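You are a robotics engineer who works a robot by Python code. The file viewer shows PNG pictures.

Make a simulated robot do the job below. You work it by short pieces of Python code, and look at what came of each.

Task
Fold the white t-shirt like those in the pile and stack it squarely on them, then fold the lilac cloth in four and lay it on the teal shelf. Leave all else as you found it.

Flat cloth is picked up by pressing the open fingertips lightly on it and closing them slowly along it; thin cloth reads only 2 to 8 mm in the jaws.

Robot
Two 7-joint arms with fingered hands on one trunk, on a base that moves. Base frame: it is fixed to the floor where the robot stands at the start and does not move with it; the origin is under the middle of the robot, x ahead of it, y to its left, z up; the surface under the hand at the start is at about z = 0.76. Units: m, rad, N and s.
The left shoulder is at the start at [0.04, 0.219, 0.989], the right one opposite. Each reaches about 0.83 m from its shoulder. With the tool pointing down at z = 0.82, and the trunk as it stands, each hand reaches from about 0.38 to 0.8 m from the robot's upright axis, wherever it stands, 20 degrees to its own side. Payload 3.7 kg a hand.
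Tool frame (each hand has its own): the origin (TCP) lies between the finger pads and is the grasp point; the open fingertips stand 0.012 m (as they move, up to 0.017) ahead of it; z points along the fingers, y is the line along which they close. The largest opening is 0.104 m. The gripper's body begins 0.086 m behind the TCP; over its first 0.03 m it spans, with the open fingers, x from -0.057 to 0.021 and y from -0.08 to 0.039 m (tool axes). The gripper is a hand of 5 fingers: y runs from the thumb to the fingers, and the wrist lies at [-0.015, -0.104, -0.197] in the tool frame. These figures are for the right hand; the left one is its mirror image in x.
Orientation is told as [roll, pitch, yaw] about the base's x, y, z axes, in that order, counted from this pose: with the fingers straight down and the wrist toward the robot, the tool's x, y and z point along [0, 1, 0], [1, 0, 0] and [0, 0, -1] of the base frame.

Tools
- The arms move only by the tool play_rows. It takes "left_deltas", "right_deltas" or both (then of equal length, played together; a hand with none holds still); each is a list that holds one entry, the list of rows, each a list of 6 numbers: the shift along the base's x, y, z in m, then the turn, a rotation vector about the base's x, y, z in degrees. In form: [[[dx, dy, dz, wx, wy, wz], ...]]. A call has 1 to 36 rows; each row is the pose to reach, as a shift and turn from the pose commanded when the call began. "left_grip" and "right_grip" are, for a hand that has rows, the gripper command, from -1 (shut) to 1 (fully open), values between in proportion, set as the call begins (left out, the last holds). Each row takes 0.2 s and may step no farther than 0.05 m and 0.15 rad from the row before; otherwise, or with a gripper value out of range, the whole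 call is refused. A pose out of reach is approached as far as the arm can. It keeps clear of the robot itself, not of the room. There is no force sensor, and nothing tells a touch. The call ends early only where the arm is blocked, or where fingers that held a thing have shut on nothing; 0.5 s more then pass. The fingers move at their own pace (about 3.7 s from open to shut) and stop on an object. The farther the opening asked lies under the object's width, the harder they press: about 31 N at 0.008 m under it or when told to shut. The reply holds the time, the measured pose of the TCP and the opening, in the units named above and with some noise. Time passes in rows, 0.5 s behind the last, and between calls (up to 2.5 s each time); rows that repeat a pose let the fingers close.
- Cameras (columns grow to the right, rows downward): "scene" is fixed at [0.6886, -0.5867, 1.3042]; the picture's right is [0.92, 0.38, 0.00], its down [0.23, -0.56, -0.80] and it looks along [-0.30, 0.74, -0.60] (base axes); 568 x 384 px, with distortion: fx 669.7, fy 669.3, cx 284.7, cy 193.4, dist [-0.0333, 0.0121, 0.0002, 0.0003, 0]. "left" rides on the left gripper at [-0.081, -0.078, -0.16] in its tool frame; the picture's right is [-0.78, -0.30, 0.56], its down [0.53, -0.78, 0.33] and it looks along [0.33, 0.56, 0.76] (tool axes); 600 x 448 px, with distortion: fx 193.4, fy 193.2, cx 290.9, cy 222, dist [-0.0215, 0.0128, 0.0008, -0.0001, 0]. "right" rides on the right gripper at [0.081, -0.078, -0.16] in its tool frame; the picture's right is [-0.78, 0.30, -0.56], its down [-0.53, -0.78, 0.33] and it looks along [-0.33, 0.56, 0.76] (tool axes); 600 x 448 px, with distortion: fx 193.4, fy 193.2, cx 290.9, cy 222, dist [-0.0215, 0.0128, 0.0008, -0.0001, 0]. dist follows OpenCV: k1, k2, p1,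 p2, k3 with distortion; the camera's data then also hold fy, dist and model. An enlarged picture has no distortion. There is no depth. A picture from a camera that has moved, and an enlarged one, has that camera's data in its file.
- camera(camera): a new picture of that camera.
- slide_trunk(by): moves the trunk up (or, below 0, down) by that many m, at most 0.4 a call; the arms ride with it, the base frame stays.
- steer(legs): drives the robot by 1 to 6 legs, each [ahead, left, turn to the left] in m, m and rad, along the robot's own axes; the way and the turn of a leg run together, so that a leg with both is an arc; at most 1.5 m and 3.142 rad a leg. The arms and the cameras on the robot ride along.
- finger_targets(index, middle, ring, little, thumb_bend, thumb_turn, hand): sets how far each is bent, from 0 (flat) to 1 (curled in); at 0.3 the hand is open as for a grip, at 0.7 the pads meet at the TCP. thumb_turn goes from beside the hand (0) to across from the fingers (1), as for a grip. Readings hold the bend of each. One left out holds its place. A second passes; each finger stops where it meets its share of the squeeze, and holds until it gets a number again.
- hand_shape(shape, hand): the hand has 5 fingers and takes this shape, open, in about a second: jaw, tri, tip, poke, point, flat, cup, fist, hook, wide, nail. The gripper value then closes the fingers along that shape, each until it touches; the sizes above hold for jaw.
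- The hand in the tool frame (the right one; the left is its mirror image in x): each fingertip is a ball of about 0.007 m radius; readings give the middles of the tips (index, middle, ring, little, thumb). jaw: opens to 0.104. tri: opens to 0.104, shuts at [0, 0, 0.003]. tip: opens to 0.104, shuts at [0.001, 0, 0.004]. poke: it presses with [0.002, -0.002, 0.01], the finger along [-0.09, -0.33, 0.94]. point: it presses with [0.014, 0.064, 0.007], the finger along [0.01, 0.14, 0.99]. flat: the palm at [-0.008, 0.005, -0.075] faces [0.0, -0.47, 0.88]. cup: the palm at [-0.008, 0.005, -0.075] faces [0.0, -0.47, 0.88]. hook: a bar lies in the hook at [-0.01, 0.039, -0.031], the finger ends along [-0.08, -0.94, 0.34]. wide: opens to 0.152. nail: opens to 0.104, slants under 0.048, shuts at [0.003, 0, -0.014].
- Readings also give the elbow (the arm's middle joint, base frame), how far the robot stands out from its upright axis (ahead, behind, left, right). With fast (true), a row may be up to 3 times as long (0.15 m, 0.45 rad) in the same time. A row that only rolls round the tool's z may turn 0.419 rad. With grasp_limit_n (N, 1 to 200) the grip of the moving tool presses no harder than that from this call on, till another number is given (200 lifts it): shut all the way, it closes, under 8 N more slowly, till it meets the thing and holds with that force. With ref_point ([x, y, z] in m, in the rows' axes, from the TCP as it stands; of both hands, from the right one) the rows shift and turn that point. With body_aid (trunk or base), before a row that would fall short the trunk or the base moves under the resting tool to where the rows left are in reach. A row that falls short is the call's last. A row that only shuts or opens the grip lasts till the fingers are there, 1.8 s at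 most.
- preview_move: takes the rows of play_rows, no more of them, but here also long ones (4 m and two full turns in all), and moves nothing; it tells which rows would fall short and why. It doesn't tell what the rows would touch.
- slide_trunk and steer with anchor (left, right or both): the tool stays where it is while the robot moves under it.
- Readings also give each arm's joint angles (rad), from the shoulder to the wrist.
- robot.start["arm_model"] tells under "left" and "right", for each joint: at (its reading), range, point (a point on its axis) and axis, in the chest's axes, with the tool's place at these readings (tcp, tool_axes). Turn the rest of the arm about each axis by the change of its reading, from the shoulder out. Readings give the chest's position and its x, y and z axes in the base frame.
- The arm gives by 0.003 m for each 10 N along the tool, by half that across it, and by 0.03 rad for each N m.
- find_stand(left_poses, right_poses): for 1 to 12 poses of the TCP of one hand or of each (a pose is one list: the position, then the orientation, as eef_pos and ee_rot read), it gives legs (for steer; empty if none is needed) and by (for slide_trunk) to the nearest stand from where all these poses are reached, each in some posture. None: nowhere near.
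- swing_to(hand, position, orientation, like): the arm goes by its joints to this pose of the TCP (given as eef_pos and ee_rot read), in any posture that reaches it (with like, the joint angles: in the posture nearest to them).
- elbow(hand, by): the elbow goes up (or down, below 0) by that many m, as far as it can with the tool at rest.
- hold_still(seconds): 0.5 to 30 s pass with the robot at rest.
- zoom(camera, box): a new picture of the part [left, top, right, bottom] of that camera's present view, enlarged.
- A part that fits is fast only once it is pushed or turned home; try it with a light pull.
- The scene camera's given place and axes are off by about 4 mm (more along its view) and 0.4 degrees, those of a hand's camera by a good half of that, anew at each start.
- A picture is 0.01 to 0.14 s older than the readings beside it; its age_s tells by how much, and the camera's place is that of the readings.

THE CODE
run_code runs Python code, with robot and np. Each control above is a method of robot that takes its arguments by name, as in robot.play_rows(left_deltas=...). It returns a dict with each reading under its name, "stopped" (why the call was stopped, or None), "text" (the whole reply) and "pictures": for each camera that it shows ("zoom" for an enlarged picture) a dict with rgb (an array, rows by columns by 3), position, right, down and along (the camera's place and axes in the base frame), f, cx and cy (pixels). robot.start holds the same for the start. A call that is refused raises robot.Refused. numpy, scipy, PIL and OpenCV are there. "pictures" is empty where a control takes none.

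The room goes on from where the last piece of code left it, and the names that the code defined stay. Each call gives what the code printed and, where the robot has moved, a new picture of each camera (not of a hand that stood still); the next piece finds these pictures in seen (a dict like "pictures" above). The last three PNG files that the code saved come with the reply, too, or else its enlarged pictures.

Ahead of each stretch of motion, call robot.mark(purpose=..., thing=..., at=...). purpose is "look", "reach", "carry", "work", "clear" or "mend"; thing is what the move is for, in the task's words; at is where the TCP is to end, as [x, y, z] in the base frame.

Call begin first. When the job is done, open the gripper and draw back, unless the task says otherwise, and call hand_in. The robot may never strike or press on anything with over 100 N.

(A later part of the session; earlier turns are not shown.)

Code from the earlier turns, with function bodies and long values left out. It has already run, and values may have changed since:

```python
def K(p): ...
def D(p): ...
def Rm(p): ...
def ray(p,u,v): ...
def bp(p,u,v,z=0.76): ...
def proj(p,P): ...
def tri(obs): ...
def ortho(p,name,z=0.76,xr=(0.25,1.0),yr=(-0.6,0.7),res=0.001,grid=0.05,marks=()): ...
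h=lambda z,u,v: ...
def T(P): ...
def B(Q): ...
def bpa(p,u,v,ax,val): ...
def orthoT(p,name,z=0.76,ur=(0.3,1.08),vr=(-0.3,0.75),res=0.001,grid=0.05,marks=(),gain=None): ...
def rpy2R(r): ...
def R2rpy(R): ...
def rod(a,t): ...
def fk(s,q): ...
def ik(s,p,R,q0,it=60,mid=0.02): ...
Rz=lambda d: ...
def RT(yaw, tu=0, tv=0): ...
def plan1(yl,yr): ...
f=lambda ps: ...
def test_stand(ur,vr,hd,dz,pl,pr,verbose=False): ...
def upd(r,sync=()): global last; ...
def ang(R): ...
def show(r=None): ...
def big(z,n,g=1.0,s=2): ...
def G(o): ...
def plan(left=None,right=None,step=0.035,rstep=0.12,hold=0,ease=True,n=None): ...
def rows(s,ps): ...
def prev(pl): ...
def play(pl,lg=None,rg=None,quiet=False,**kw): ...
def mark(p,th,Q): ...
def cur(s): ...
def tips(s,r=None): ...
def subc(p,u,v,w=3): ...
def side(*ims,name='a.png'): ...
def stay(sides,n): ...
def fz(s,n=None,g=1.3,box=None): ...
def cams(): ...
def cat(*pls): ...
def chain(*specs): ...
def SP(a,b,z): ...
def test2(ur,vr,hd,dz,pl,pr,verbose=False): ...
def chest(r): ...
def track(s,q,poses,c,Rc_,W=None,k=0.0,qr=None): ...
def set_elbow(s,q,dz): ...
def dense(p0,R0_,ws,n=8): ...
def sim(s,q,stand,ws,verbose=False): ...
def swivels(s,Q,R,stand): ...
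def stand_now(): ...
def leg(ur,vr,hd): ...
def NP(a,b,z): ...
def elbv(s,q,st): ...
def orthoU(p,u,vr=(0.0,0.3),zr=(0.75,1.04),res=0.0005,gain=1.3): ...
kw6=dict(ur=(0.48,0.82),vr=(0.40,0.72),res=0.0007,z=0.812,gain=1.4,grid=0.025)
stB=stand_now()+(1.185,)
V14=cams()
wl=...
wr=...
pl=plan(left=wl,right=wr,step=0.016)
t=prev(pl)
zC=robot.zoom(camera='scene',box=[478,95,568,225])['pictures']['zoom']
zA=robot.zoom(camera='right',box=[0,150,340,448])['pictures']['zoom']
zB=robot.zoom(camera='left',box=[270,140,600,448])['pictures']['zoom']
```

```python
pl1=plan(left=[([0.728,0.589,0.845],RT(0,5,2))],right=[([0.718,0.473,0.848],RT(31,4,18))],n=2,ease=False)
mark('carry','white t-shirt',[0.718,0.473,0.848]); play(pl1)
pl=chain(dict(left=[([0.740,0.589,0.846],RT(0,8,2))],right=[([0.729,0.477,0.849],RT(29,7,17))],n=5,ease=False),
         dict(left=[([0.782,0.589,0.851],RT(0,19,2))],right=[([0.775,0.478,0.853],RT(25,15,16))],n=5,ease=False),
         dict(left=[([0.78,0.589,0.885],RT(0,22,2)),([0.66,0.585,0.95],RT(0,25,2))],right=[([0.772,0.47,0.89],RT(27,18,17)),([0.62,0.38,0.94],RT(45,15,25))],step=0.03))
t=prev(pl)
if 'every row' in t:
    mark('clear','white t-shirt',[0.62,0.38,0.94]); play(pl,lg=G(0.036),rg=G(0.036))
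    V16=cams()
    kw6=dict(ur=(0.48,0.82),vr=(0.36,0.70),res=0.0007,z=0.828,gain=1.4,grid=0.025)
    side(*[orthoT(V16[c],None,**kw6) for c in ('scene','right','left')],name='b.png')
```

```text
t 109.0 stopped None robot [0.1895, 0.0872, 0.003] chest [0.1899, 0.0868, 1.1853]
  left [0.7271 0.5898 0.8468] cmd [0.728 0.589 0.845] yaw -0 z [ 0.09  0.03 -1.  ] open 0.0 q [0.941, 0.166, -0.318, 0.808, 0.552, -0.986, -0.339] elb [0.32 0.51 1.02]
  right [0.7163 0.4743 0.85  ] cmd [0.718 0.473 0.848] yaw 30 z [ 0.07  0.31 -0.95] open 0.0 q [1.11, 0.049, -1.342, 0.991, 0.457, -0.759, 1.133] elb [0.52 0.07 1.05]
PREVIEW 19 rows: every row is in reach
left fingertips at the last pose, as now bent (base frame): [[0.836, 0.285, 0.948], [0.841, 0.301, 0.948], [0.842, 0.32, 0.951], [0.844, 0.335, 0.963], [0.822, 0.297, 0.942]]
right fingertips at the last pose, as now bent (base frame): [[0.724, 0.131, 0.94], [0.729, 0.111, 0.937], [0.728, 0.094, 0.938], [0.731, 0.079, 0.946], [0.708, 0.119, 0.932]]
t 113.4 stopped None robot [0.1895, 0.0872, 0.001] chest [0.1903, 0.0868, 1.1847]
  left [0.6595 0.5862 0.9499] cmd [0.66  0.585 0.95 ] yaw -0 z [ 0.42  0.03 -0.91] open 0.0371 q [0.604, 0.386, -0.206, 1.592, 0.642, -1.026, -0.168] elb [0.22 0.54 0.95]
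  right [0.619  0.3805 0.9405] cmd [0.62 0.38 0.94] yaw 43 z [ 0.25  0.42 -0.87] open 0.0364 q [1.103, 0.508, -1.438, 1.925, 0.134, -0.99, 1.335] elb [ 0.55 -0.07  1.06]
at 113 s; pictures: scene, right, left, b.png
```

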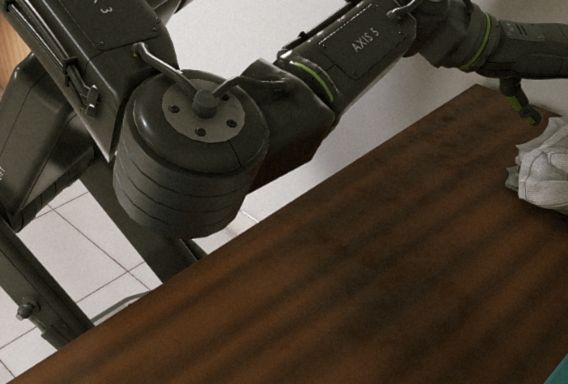

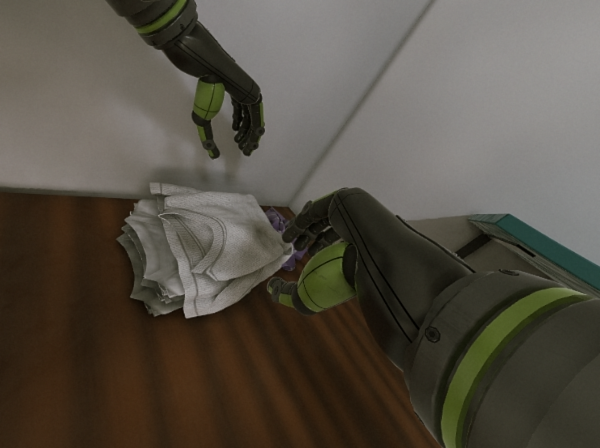

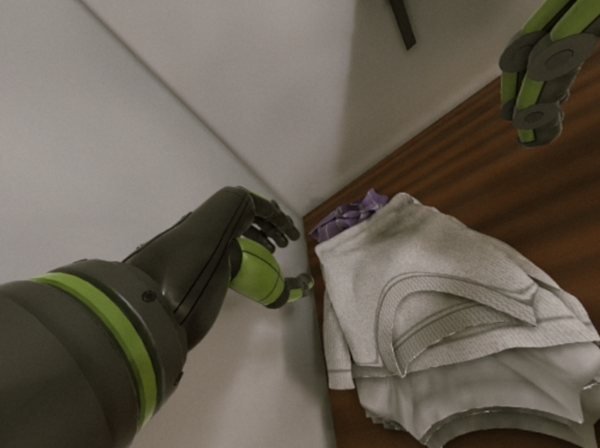

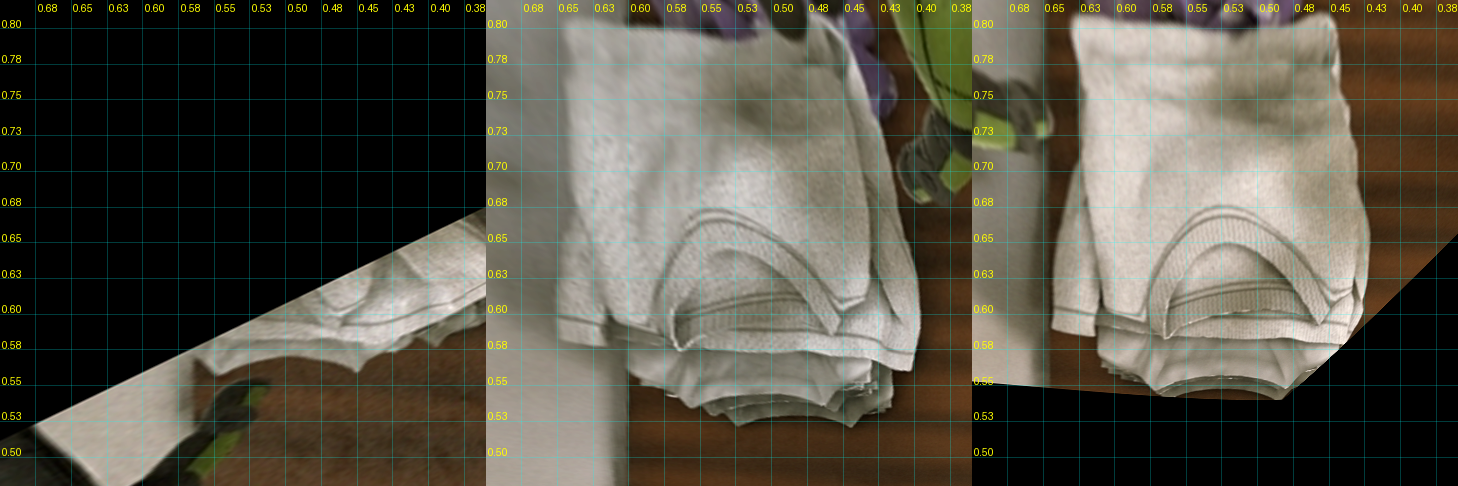

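```python
zC=robot.zoom(camera='scene',box=[478,100,568,225])['pictures']['zoom']; big(zC,'c.png',1.0)
zA=robot.zoom(camera='right',box=[110,170,310,330])['pictures']['zoom']; big(zA,'a.png',1.6)
zB=robot.zoom(camera='left',box=[295,180,600,448])['pictures']['zoom']; big(zB,'b.png',1.3)
print(T(zA['position']),T(zB['position']))
```

```text
[0.471  0.3211 1.0529] [0.5219 0.5018 1.0589]
at 113 s; pictures: c.png, a.png, b.png
```

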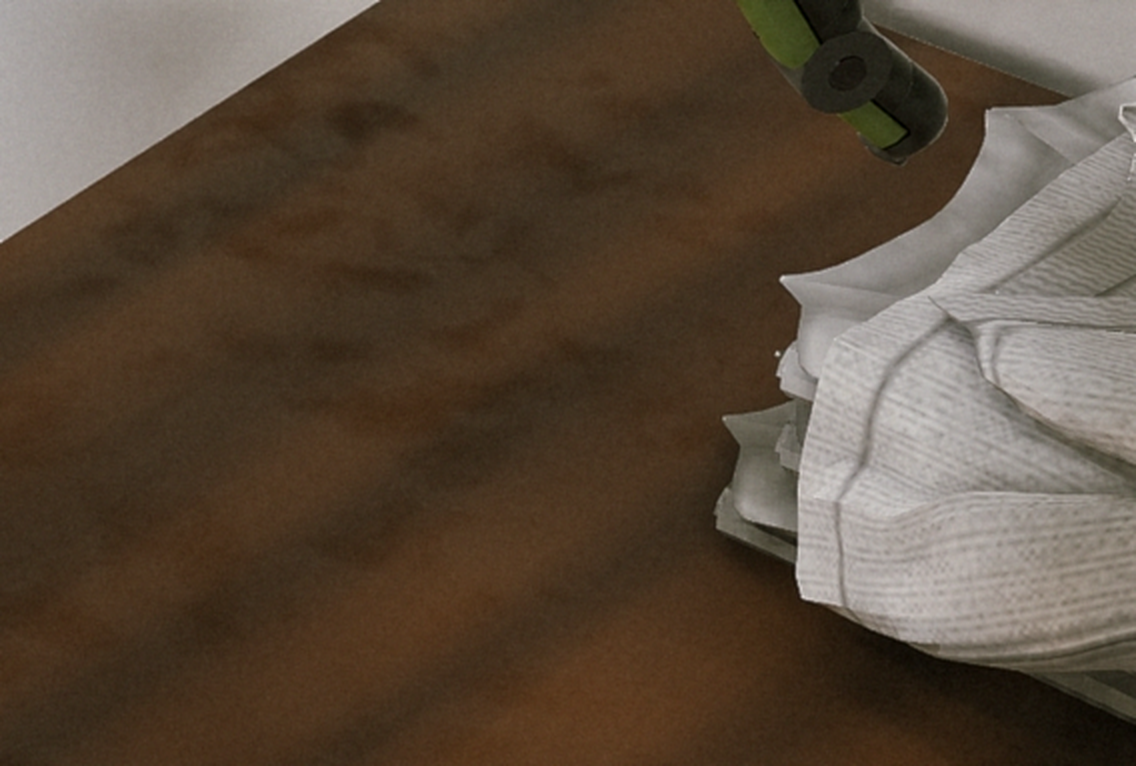

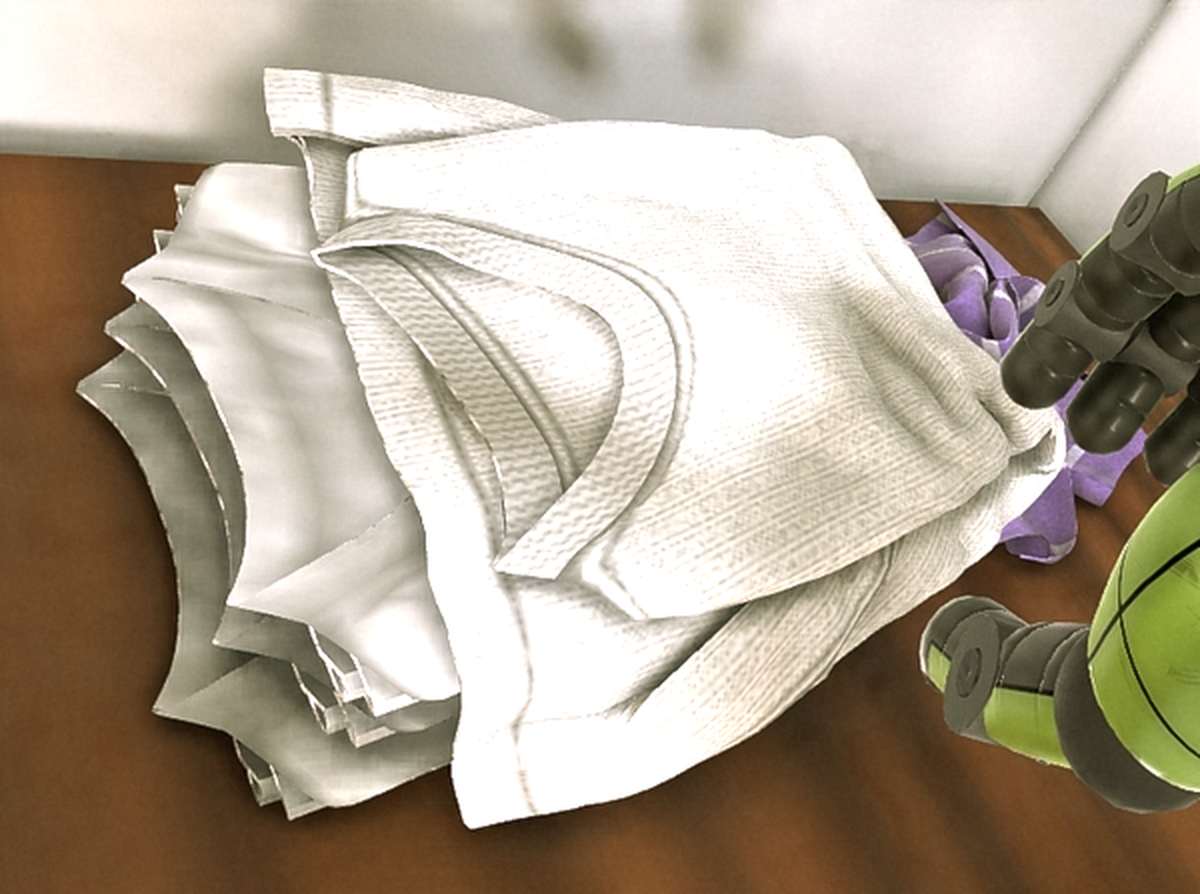

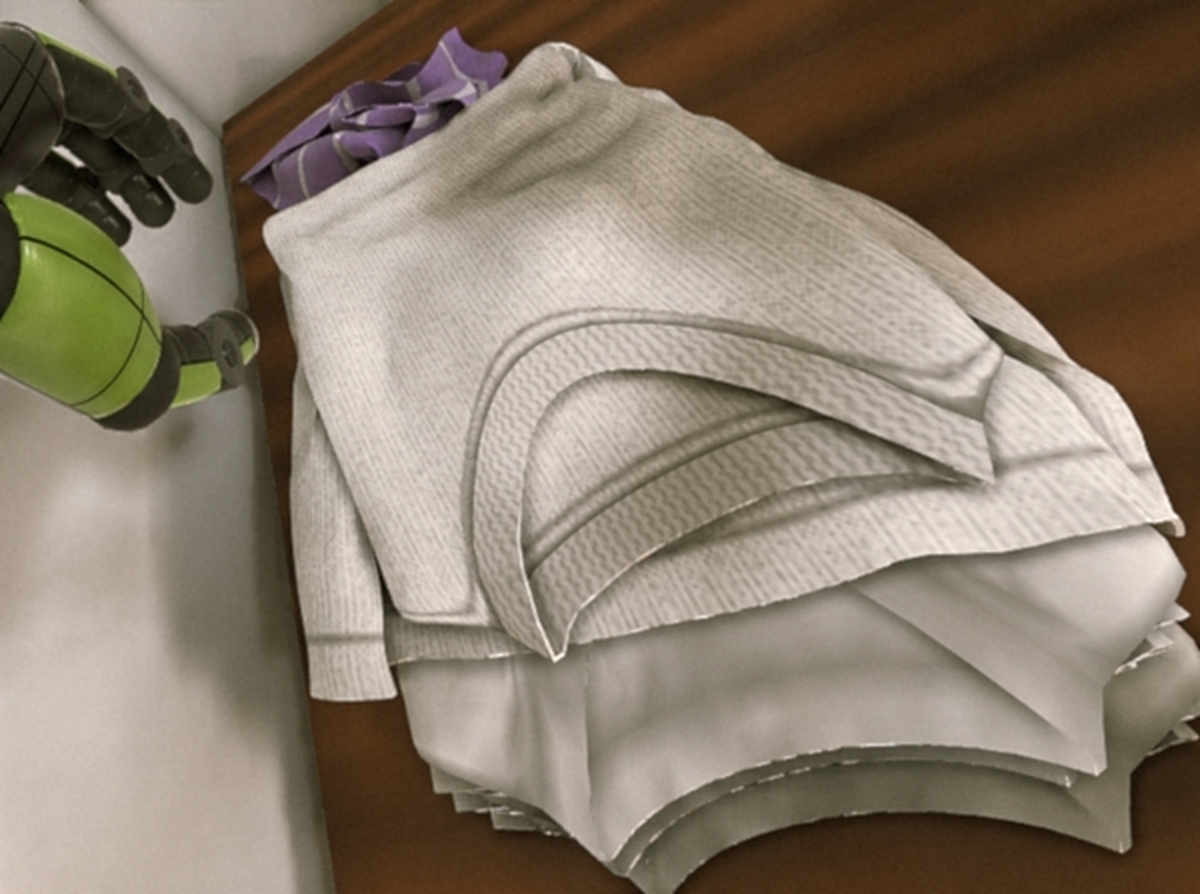

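```python
P_={'hem R corner':[h(zA,470,828),h(zB,1180,535),h(zC,802,598)],
'hem R bend':[h(zA,452,765),h(zB,1183,520),h(zC,797,570)],
'hem R stitch at edge':[h(zA,537,813),h(zC,846,605)],
'stitch kink':[h(zA,517,725),h(zC,840,498)],
'hem edge pile':[h(zA,455,660),h(zC,833,342)],
'collar tip R':[h(zA,496,570),h(zB,994,483),h(zC,930,298)],
'collar tip L':[h(zA,313,254),h(zB,557,660)],
'shoulder R':[h(zA,647,617),h(zB,1003,355),h(zC,1000,385)],
'shoulder L':[h(zA,352,153),h(zB,400,612)],
'hem L outer':[h(zA,264,69),h(zB,311,696)],
'hem L inner':[h(zA,273,135),h(zB,396,698)],
'far L':[h(zA,835,140),h(zB,266,228)],
'far R':[h(zA,1055,425),h(zB,560,44)],
'neck bottom':[h(zA,690,340),h(zB,570,312)],
'pile tip R':[h(zA,226,603),h(zB,1102,773),h(zC,780,277)],
'pile tip L':[h(zA,122,277),h(zB,613,862),h(zC,987,110)]}
for k,o in P_.items():
    X,e=tri(o); print(k,T(X),np.round(e,4))
```

```text
hem R corner [0.5891 0.4259 0.7686] [0.004  0.0013 0.003 ]
hem R bend [0.5868 0.4301 0.7783] [0.0075 0.0059 0.0033]
hem R stitch at edge [0.6003 0.4209 0.7753] [0.0033 0.0033]
stitch kink [0.5917 0.4331 0.7945] [0.0005 0.0005]
hem edge pile [0.5755 0.4436 0.8201] [0.0023 0.0023]
collar tip R [0.5887 0.4579 0.8302] [0.0041 0.0029 0.0018]
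collar tip L [0.5796 0.5655 0.827 ] [0.0035 0.0035]
shoulder R [0.6141 0.4358 0.8308] [0.0029 0.0002 0.0028]
shoulder L [0.5989 0.6049 0.8316] [0.004 0.004]
hem L outer [0.5852 0.6422 0.8318] [0.0039 0.0039]
hem L inner [0.581  0.6148 0.8282] [0.0031 0.0031]
far L [0.7795 0.6173 0.8462] [0.0008 0.0008]
far R [0.7775 0.4526 0.8473] [0.0012 0.0012]
neck bottom [0.661  0.5122 0.8417] [0.0028 0.0028]
pile tip R [0.5469 0.4786 0.807 ] [0.0051 0.0038 0.0022]
pile tip L [0.5454 0.5778 0.8082] [0.0047 0.0036 0.0019]
at 113 s; pictures: none, as the robot has not moved
```

```python
RS=RT(0,8,-8)
wl=[([0.625,0.47,0.90],RT(0,12,-8)),([0.613,0.451,0.858],RS)]
wr=[([0.585,0.33,0.89],RT(65,18,38)),([0.58,0.32,0.85],RT(78,15,43))]
print(sim('left',last['left_joint angles'],stB,wl+[([0.675,0.53,0.918],RT(-5,5,-8))],True)[1],sim('right',last['right_joint angles'],stB,wr+[([0.6,0.43,0.81],RT(78,15,43)),([0.59,0.49,0.845],RT(78,20,35))],True)[1])
pl=plan(left=wl,right=wr,step=0.03)
t=prev(pl)
if 'every row' in t:
    mark('mend','white t-shirt',wl[-1][0]); play(pl,lg=G(0.034),rg=G(0.055))
    print(tips('left'))
    V17=cams()
    kw7=dict(ur=(0.53,0.70),vr=(0.38,0.55),res=0.0004,z=0.83,gain=1.4,grid=0.025)
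    side(*[orthoT(V17[c],None,marks=tips('left'),**kw7) for c in ('right','left')],name='b.png')
    side(fz('left'),fz('right',g=1.4,box=[130,100,330,300]))
```

```text
[ 0.52  0.26 -0.31  1.72  0.54 -1.27  0.07] [0.22 0.5  0.93] [0.48 0.51 1.07] 0.0
   [ 0.46  0.24 -0.35  1.7   0.49 -1.26  0.08] [0.21 0.49 0.92] [0.48 0.49 1.03] 0.0
   [ 0.82  0.26 -0.31  1.28  0.72 -1.31 -0.17] [0.29 0.53 0.99] [0.56 0.58 1.1 ] 0.0
   [ 0.78  0.75 -1.39  1.97 -0.48 -0.46  1.45] [ 0.5  -0.16  1.01] [0.51 0.13 0.97] 0.0
   [ 0.5   0.71 -1.09  1.79 -0.82 -0.01  1.5 ] [ 0.45 -0.17  0.97] [0.54 0.11 0.92] 0.0
   [ 0.56  0.32 -1.06  1.36 -0.89  0.07  1.43] [ 0.45 -0.05  0.93] [0.56 0.22 0.88] 0.0
   [ 1.01  0.24 -1.61  1.39 -0.52 -0.36  1.46] [0.53 0.01 1.02] [0.53 0.29 0.93] 0.0
l: err 0.000 mg 0.64(j2) elb vmax 0.54 zmin 0.92 r: err 0.000 mg 0.53(j4) elb vmax 0.01 zmin 0.93
PREVIEW 8 rows: every row is in reach
left fingertips at the last pose, as now bent (base frame): [[0.758, 0.173, 0.858], [0.765, 0.188, 0.856], [0.77, 0.203, 0.858], [0.777, 0.219, 0.868], [0.713, 0.197, 0.852]]
right fingertips at the last pose, as now bent (base frame): [[0.664, 0.1, 0.864], [0.677, 0.09, 0.866], [0.688, 0.078, 0.87], [0.696, 0.064, 0.882], [0.649, 0.065, 0.829]]
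t 116.0 stopped None robot [0.1895, 0.0872, 0.001] chest [0.1898, 0.0855, 1.1848]
  left [0.6123 0.4509 0.8577] cmd [0.613 0.451 0.858] yaw 0 z [ 0.14 -0.14 -0.98] open 0.0347 q [0.461, 0.25, -0.347, 1.71, 0.503, -1.258, 0.087] elb [0.21 0.49 0.92]
  right [0.5793 0.321  0.8503] cmd [0.58 0.32 0.85] yaw 81 z [ 0.24  0.67 -0.7 ] open 0.0528 q [0.525, 0.712, -1.126, 1.803, -0.792, -0.042, 1.485] elb [ 0.46 -0.17  0.97]
[[0.6364 0.4441 0.857 ]
 [0.6365 0.4618 0.8566]
 [0.6365 0.4777 0.857 ]
 [0.6371 0.4942 0.8677]
 [0.5884 0.4507 0.8515]]
at 116 s; pictures: scene, right, left, b.png, a.png
```

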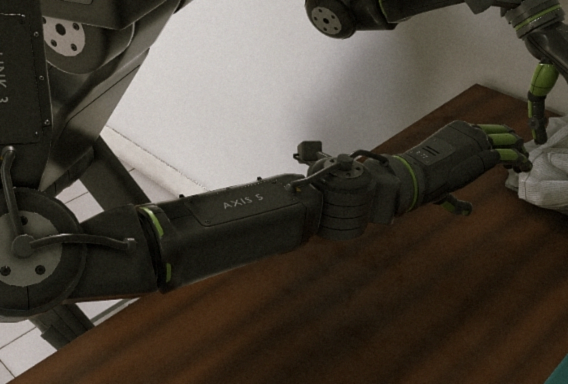

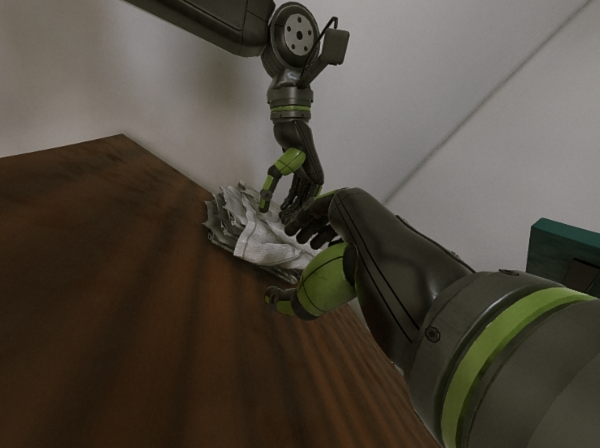

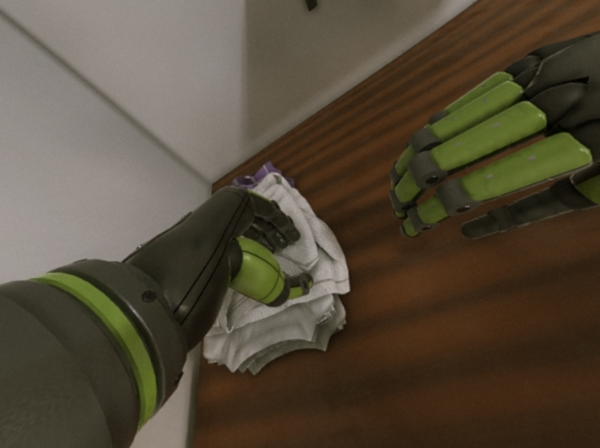

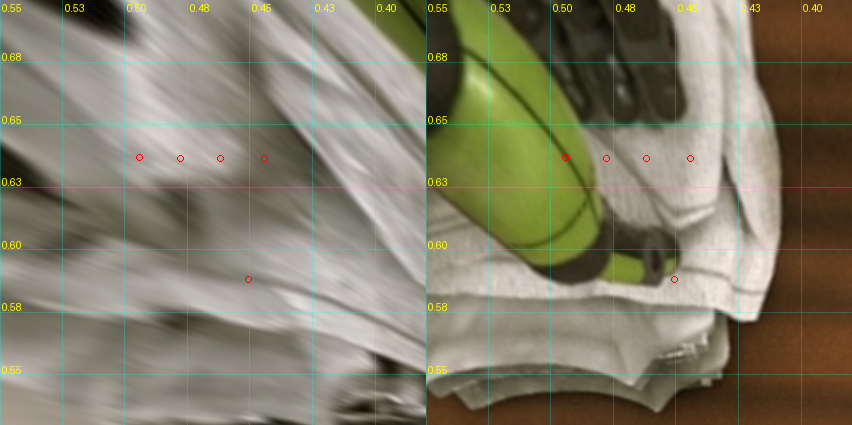

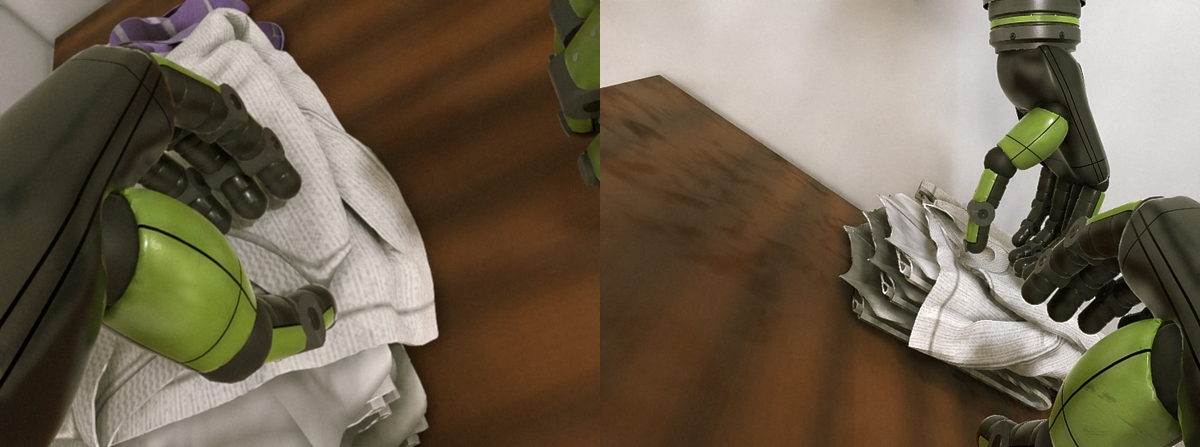

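```python
zA=robot.zoom(camera='right',box=[215,180,325,290])['pictures']['zoom']; big(zA,'a.png',1.5)
zB=robot.zoom(camera='left',box=[270,215,370,325])['pictures']['zoom']; big(zB,'b.png',1.3)
print(T(zA['position']),T(zB['position']))
```

```text
[0.4553 0.1787 0.9005] [0.5129 0.393  1.0144]
at 116 s; pictures: a.png, b.png
```

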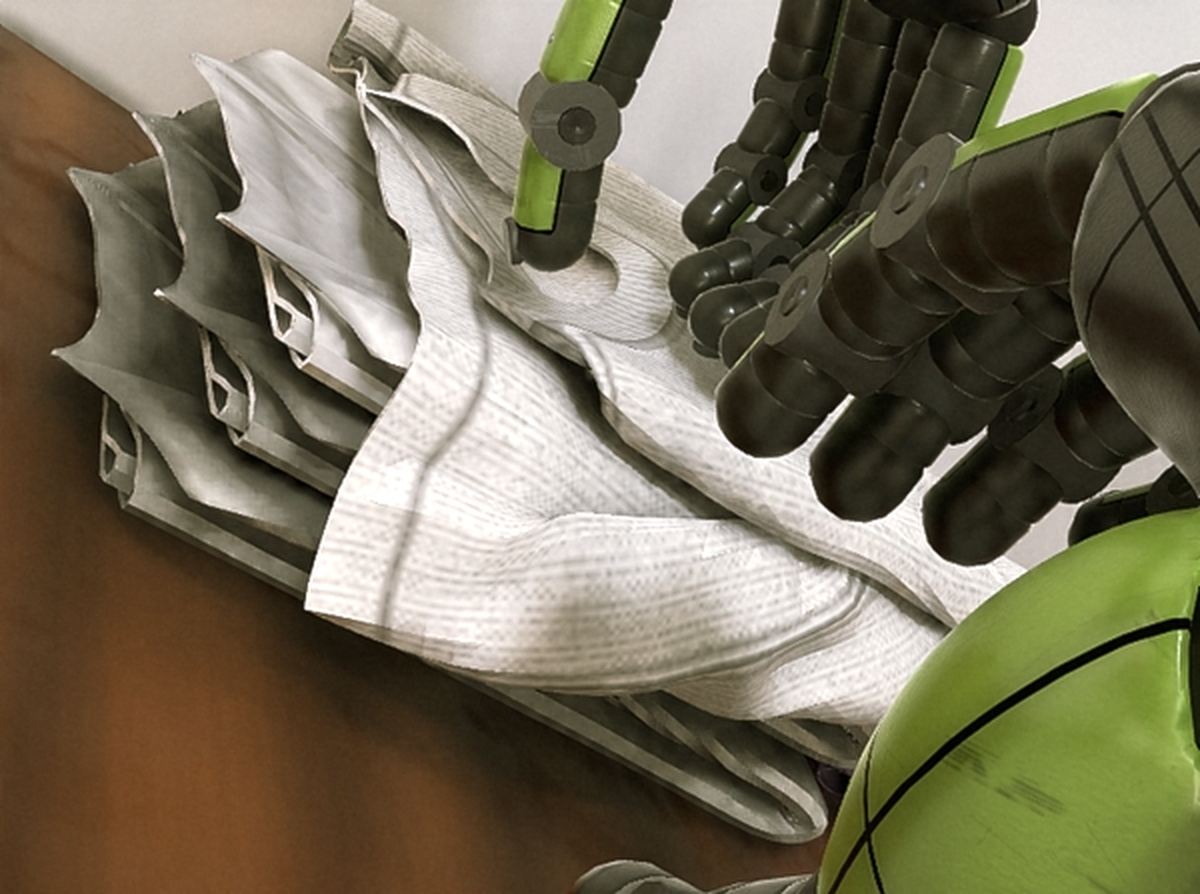

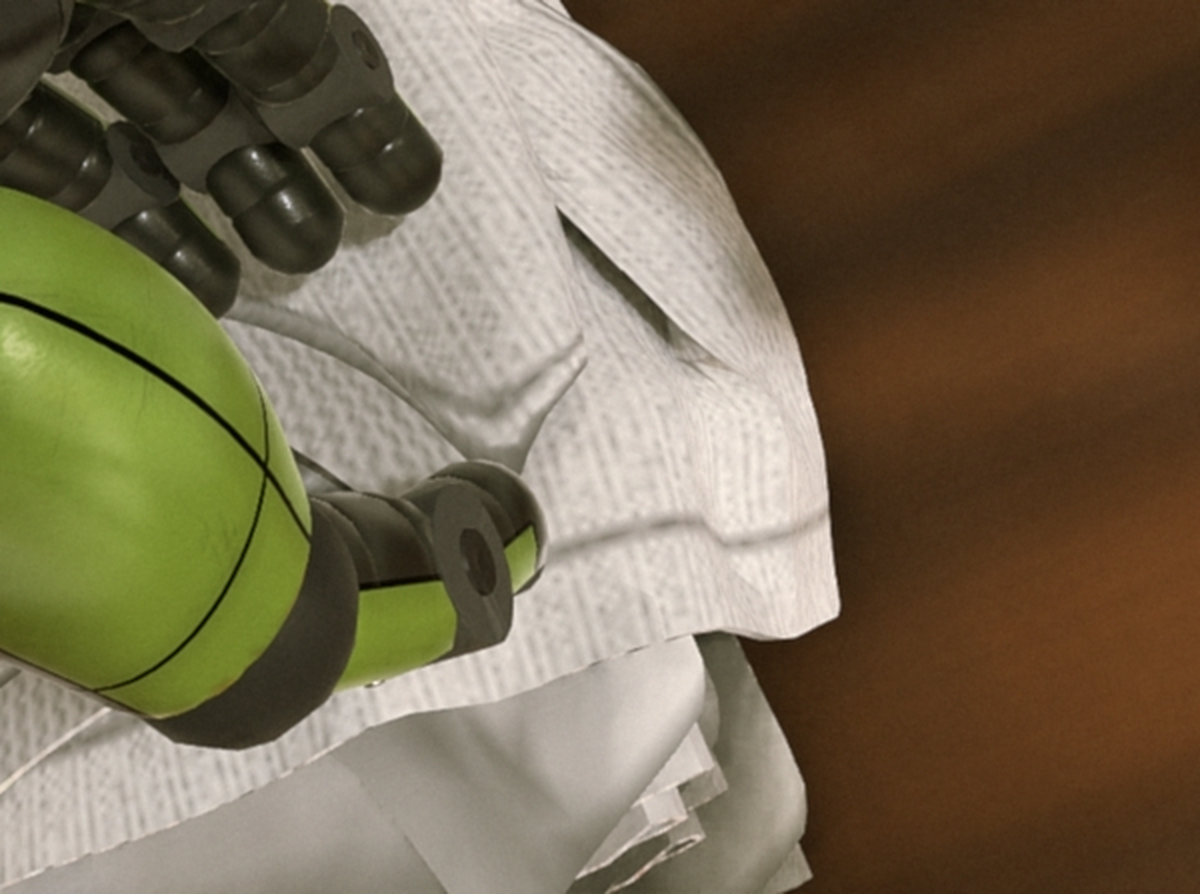

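```python
P_={'hem R corner':[h(zA,305,608),h(zB,838,613)],
'stitch at edge':[h(zA,384,625),h(zB,828,515)],
'stitch kink':[h(zA,425,470),h(zB,700,520)],
'hem edge pile':[h(zA,412,368),h(zB,690,635)],
'shoulder R':[h(zA,615,420),h(zB,584,350)],
'collar stitch':[h(zA,575,340),h(zB,500,455)],
'crease end':[h(zA,745,520),h(zB,557,207)],
'thumb':[h(zA,555,235),h(zB,490,520)],
'pile corner':[h(zA,303,368),h(zB,683,830)]}
for k,o in P_.items():
    X,e=tri(o); print(k,T(X),np.round(e,4))
```

```text
hem R corner [0.5895 0.4262 0.7727] [0.001 0.001]
stitch at edge [0.601  0.4206 0.7797] [0.0007 0.0007]
stitch kink [0.5956 0.4346 0.8053] [0.0029 0.0029]
hem edge pile [0.579  0.4378 0.8196] [0.001 0.001]
shoulder R [0.615  0.4338 0.8337] [0.001 0.001]
collar stitch [0.604  0.4475 0.8391] [0.0011 0.0011]
crease end [0.6448 0.4282 0.8313] [0.0067 0.0067]
thumb [0.5874 0.4469 0.8543] [0.001 0.001]
pile corner [0.5652 0.4503 0.804 ] [0.0016 0.0016]
at 116 s; pictures: none, as the robot has not moved
```

```python
mark('mend','white t-shirt',[0.617,0.449,0.839])
play(plan(left=[([0.616,0.449,0.839],None)],n=2,ease=False),quiet=True)
play(plan(left=[([0.623,0.449,0.838],None)],n=6,ease=False,hold=2),lg=-1)
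print(last['left_bend'],tips('left'))
zA=robot.zoom(camera='right',box=[215,180,325,290])['pictures']['zoom']; big(zA,'a.png',1.5)
```

```text
t 118.9 stopped None robot [0.1895, 0.0872, 0.001] chest [0.1895, 0.0853, 1.1848]
  left [0.6234 0.4494 0.8404] cmd [0.623 0.449 0.838] yaw 0 z [ 0.14 -0.14 -0.98] open 0.0 q [0.464, 0.23, -0.361, 1.639, 0.494, -1.194, 0.065] elb [0.22 0.49 0.92]
  right [0.5791 0.3209 0.8503] cmd [0.58 0.32 0.85] yaw 81 z [ 0.23  0.67 -0.7 ] open 0.0528 q [0.525, 0.712, -1.126, 1.803, -0.792, -0.042, 1.485] elb [ 0.46 -0.17  0.97]
[0.7, 0.71, 0.72, 0.72, 0.7, 1.0] [[0.6263 0.4427 0.8374]
 [0.627  0.4593 0.8348]
 [0.6239 0.4766 0.8375]
 [0.6242 0.4941 0.8462]
 [0.6124 0.4497 0.8349]]
at 119 s; pictures: scene, left, a.png
```

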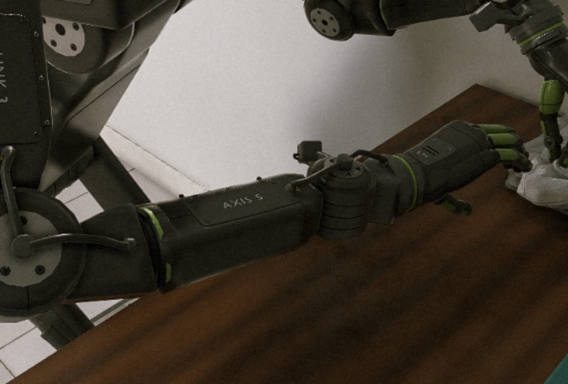

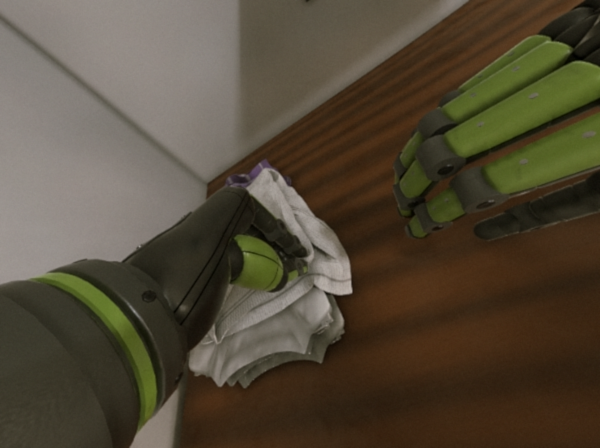

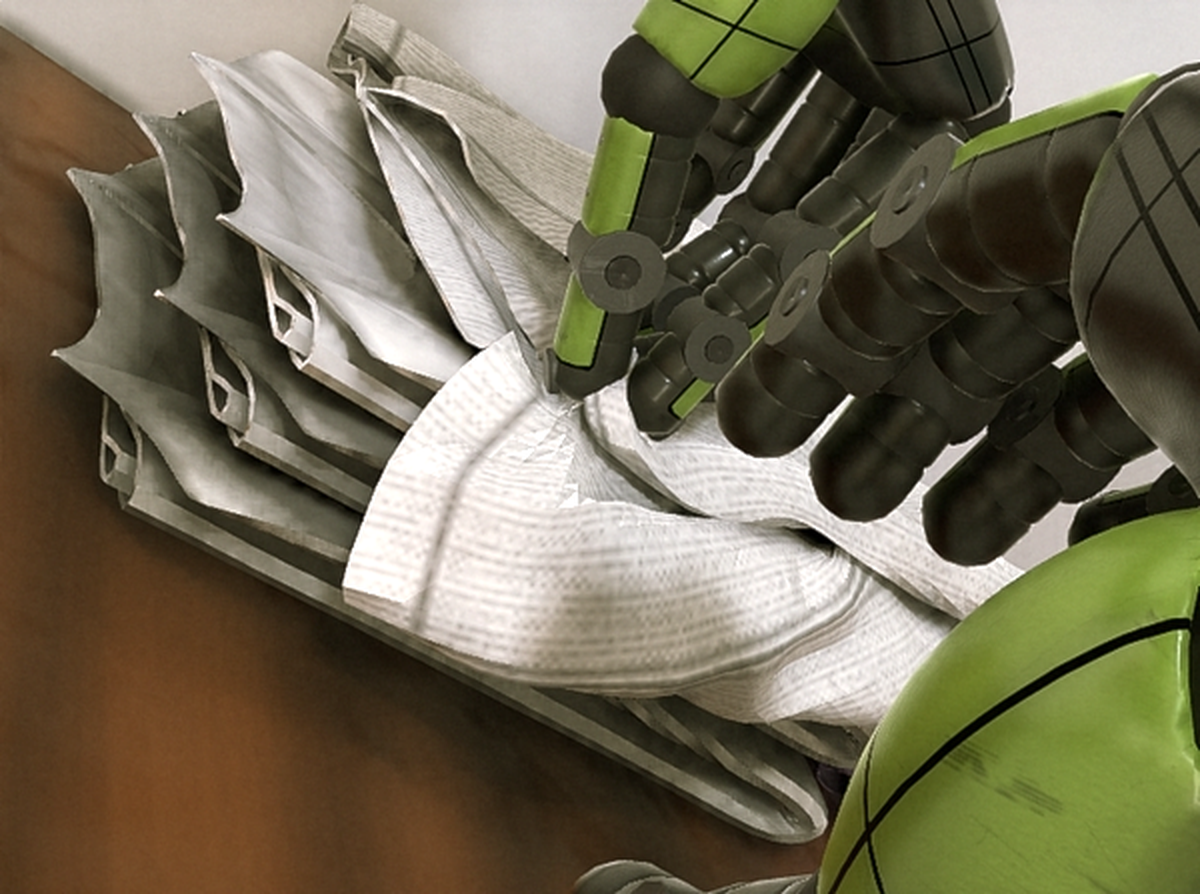

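```python
mark('mend','white t-shirt',[0.63,0.46,0.878])
play(plan(left=[([0.629,0.459,0.878],None)],step=0.015))
zA=robot.zoom(camera='right',box=[215,160,335,290])['pictures']['zoom']; big(zA,'a.png',1.5)
```

```text
t 120.5 stopped None robot [0.1895, 0.0872, 0.001] chest [0.1899, 0.0855, 1.1848]
  left [0.6281 0.4588 0.8778] cmd [0.629 0.459 0.878] yaw 0 z [ 0.14 -0.14 -0.98] open 0.0 q [0.536, 0.241, -0.344, 1.665, 0.525, -1.29, 0.084] elb [0.23 0.5  0.93]
  right [0.5792 0.3211 0.8503] cmd [0.58 0.32 0.85] yaw 81 z [ 0.24  0.67 -0.7 ] open 0.0528 q [0.525, 0.712, -1.126, 1.803, -0.792, -0.044, 1.485] elb [ 0.46 -0.17  0.97]
at 121 s; pictures: scene, left, a.png
```

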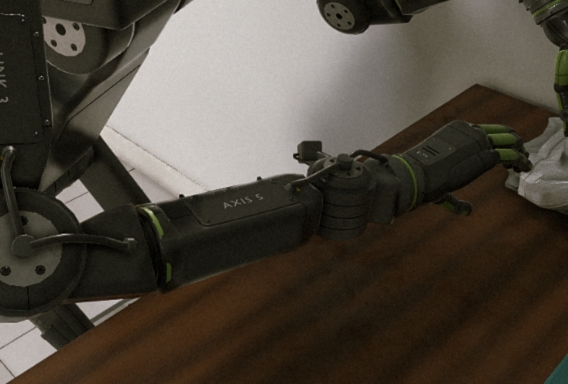

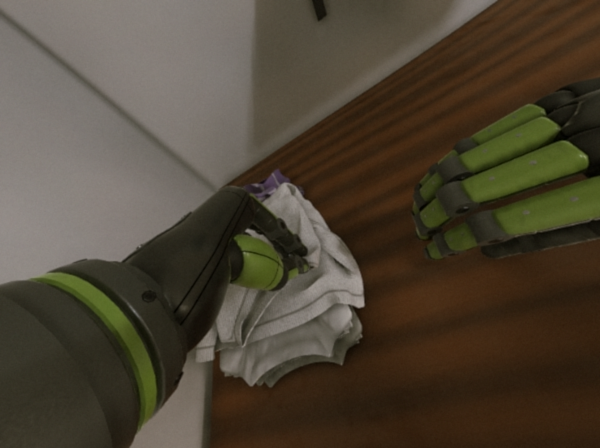

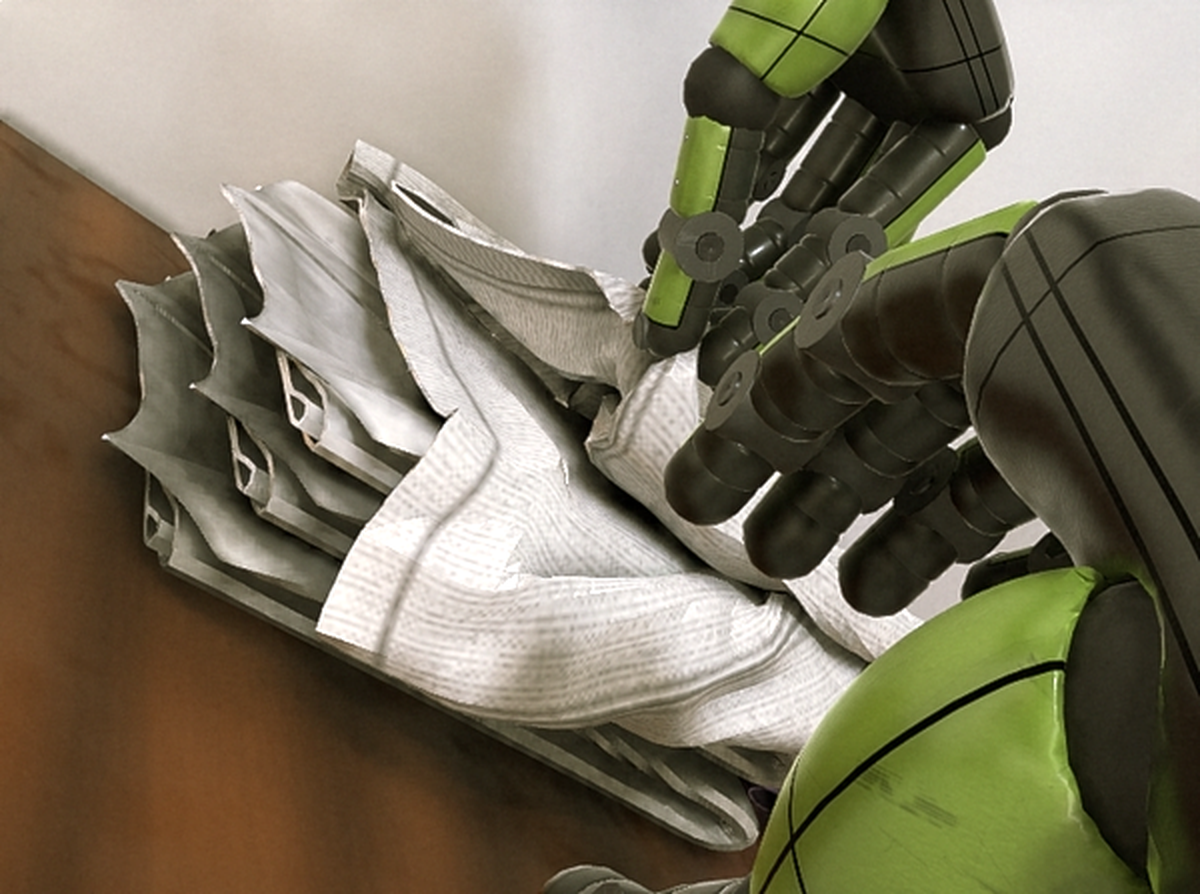

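```python
mark('mend','white t-shirt',[0.672,0.52,0.93])
play(plan(left=[([0.645,0.48,0.912],RT(-3,6,-8)),([0.672,0.52,0.93],RT(-5,3,-8))],step=0.018))
zA=robot.zoom(camera='right',box=[210,140,345,290])['pictures']['zoom']; big(zA,'a.png',1.5)
zB=robot.zoom(camera='left',box=[230,200,430,400])['pictures']['zoom']; big(zB,'b.png',1.3)
```

```text
t 122.5 stopped None robot [0.1895, 0.0872, 0.001] chest [0.1903, 0.0858, 1.1851]
  left [0.6723 0.5202 0.93  ] cmd [0.672 0.52  0.93 ] yaw -5 z [ 0.05 -0.14 -0.99] open 0.0 q [0.846, 0.258, -0.323, 1.314, 0.712, -1.381, -0.124] elb [0.29 0.53 1.  ]
  right [0.579  0.3211 0.8503] cmd [0.58 0.32 0.85] yaw 81 z [ 0.24  0.67 -0.7 ] open 0.0528 q [0.524, 0.714, -1.126, 1.805, -0.792, -0.045, 1.485] elb [ 0.46 -0.17  0.97]
at 123 s; pictures: scene, left, a.png, b.png
```

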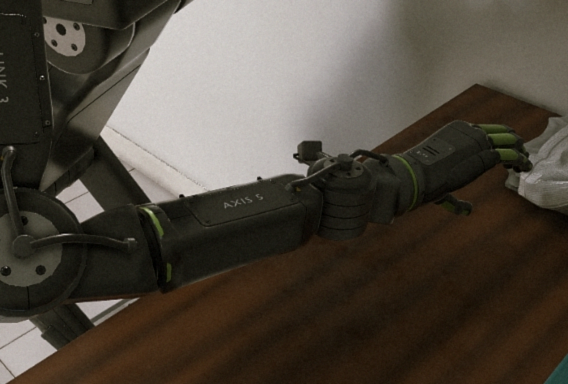

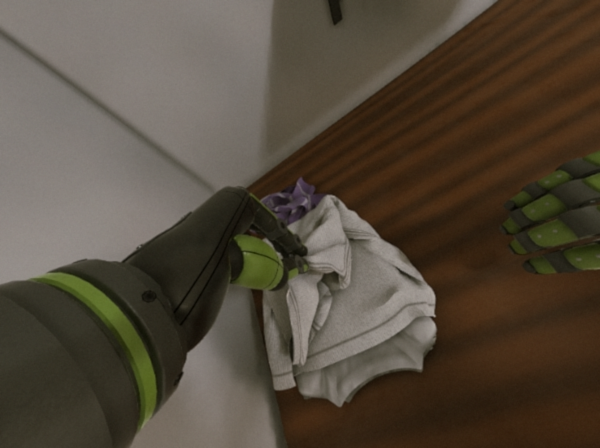

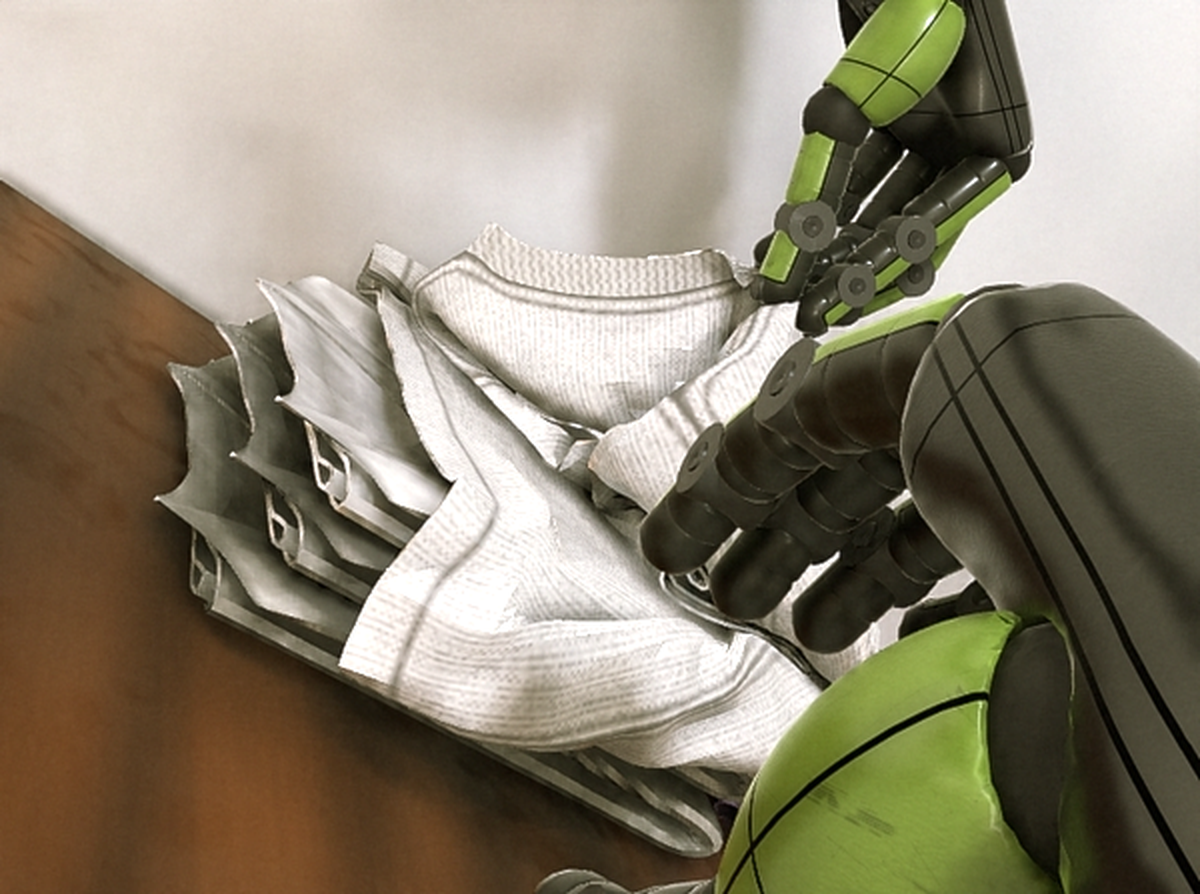

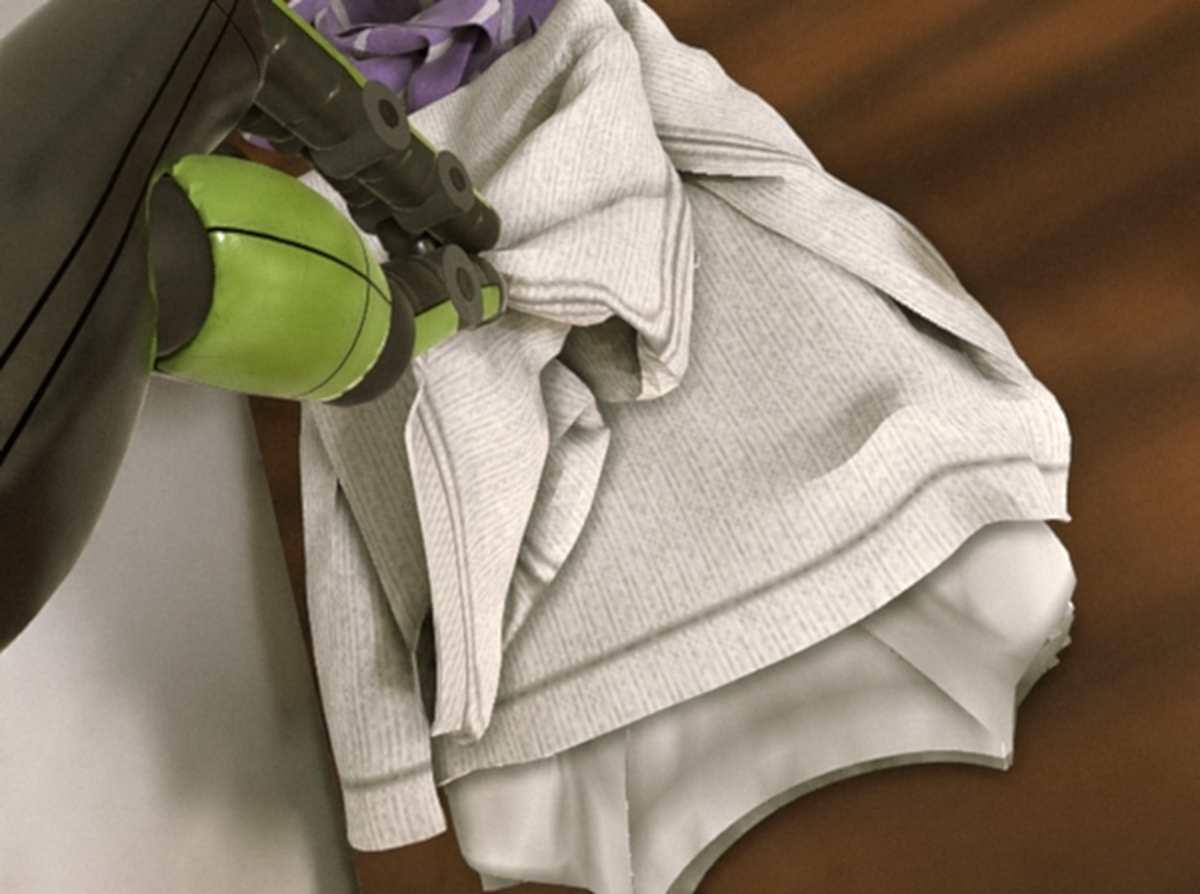

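```python
for k,o in {'corner':[h(zA,340,665),h(zB,1070,518)],'stitch':[h(zA,397,685),h(zB,1066,467)],'kink':[h(zA,495,510),h(zB,940,470)],'hem kink':[h(zA,455,483),h(zB,925,575)],'crease':[h(zA,735,628),h(zB,885,293)],'sleeve':[h(zA,590,462),h(zB,645,398)]}.items():
    X,e=tri(o); print(k,T(X),np.round(e,4))
RF=RT(84,8,51)
pl=plan(right=[([0.605,0.385,0.822],RF),([0.614,0.421,0.809],RF)],step=0.015)
print(sim('right',last['right_joint angles'],stB,[([0.605,0.385,0.822],RF),([0.614,0.421,0.809],RF)],True)[1])
t=prev(pl)
```

```text
corner [0.5853 0.429  0.7762] [0.0005 0.0005]
stitch [0.5965 0.4216 0.7822] [0.0013 0.0013]
kink [0.6034 0.4535 0.8262] [0.0005 0.0005]
hem kink [0.5904 0.4687 0.8225] [0.0047 0.0047]
crease [0.6555 0.4293 0.8414] [0.0153 0.0153]
sleeve [0.648  0.5086 0.8434] [0.0007 0.0007]
   [ 0.44  0.36 -0.81  1.34 -0.79  0.45  1.27] [ 0.43 -0.07  0.92] [0.59 0.17 0.86] 0.0
   [ 0.49  0.23 -0.79  1.16 -0.79  0.49  1.21] [ 0.43 -0.03  0.92] [0.6  0.2  0.85] 0.0
r: err 0.000 mg 0.63(j2) elb vmax -0.03 zmin 0.92
PREVIEW 9 rows: every row is in reach
right fingertips at the last pose, as now bent (base frame): [[0.733, 0.185, 0.833], [0.747, 0.176, 0.834], [0.76, 0.166, 0.837], [0.77, 0.152, 0.847], [0.719, 0.142, 0.78]]
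at 126 s; pictures: scene
```

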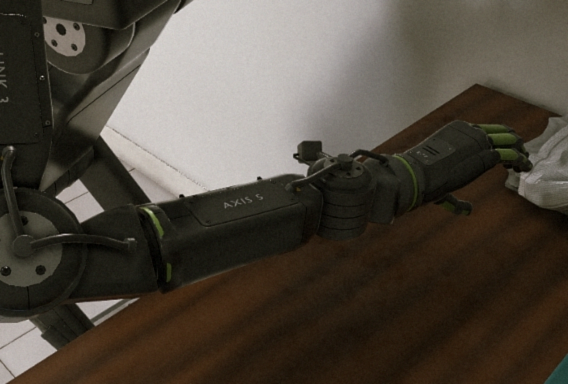

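```python
mark('mend','white t-shirt',[0.605,0.421,0.806])
play(plan(right=[([0.598,0.385,0.82],RF),([0.605,0.421,0.806],RF)],step=0.015))
print(tips('right'))
zA=robot.zoom(camera='right',box=[215,170,345,330])['pictures']['zoom']; big(zA,'a.png',1.5)
zB=robot.zoom(camera='left',box=[300,220,480,400])['pictures']['zoom']; big(zB,'b.png',1.3)
```

```text
t 128.8 stopped None robot [0.1895, 0.0872, 0.001] chest [0.1899, 0.086, 1.1844]
  left [0.6713 0.5204 0.93  ] cmd [0.672 0.52  0.93 ] yaw -5 z [ 0.05 -0.14 -0.99] open 0.0 q [0.846, 0.258, -0.323, 1.316, 0.71, -1.381, -0.122] elb [0.29 0.53 1.  ]
  right [0.6038 0.4222 0.8084] cmd [0.605 0.421 0.806] yaw 86 z [ 0.13  0.78 -0.62] open 0.0553 q [0.461, 0.223, -0.782, 1.203, -0.829, 0.468, 1.223] elb [ 0.42 -0.03  0.91]
[[0.6006 0.4487 0.8336]
 [0.6175 0.445  0.8343]
 [0.632  0.4406 0.8365]
 [0.6465 0.43   0.8465]
 [0.6024 0.4033 0.7794]]
at 129 s; pictures: scene, right, a.png, b.png
```

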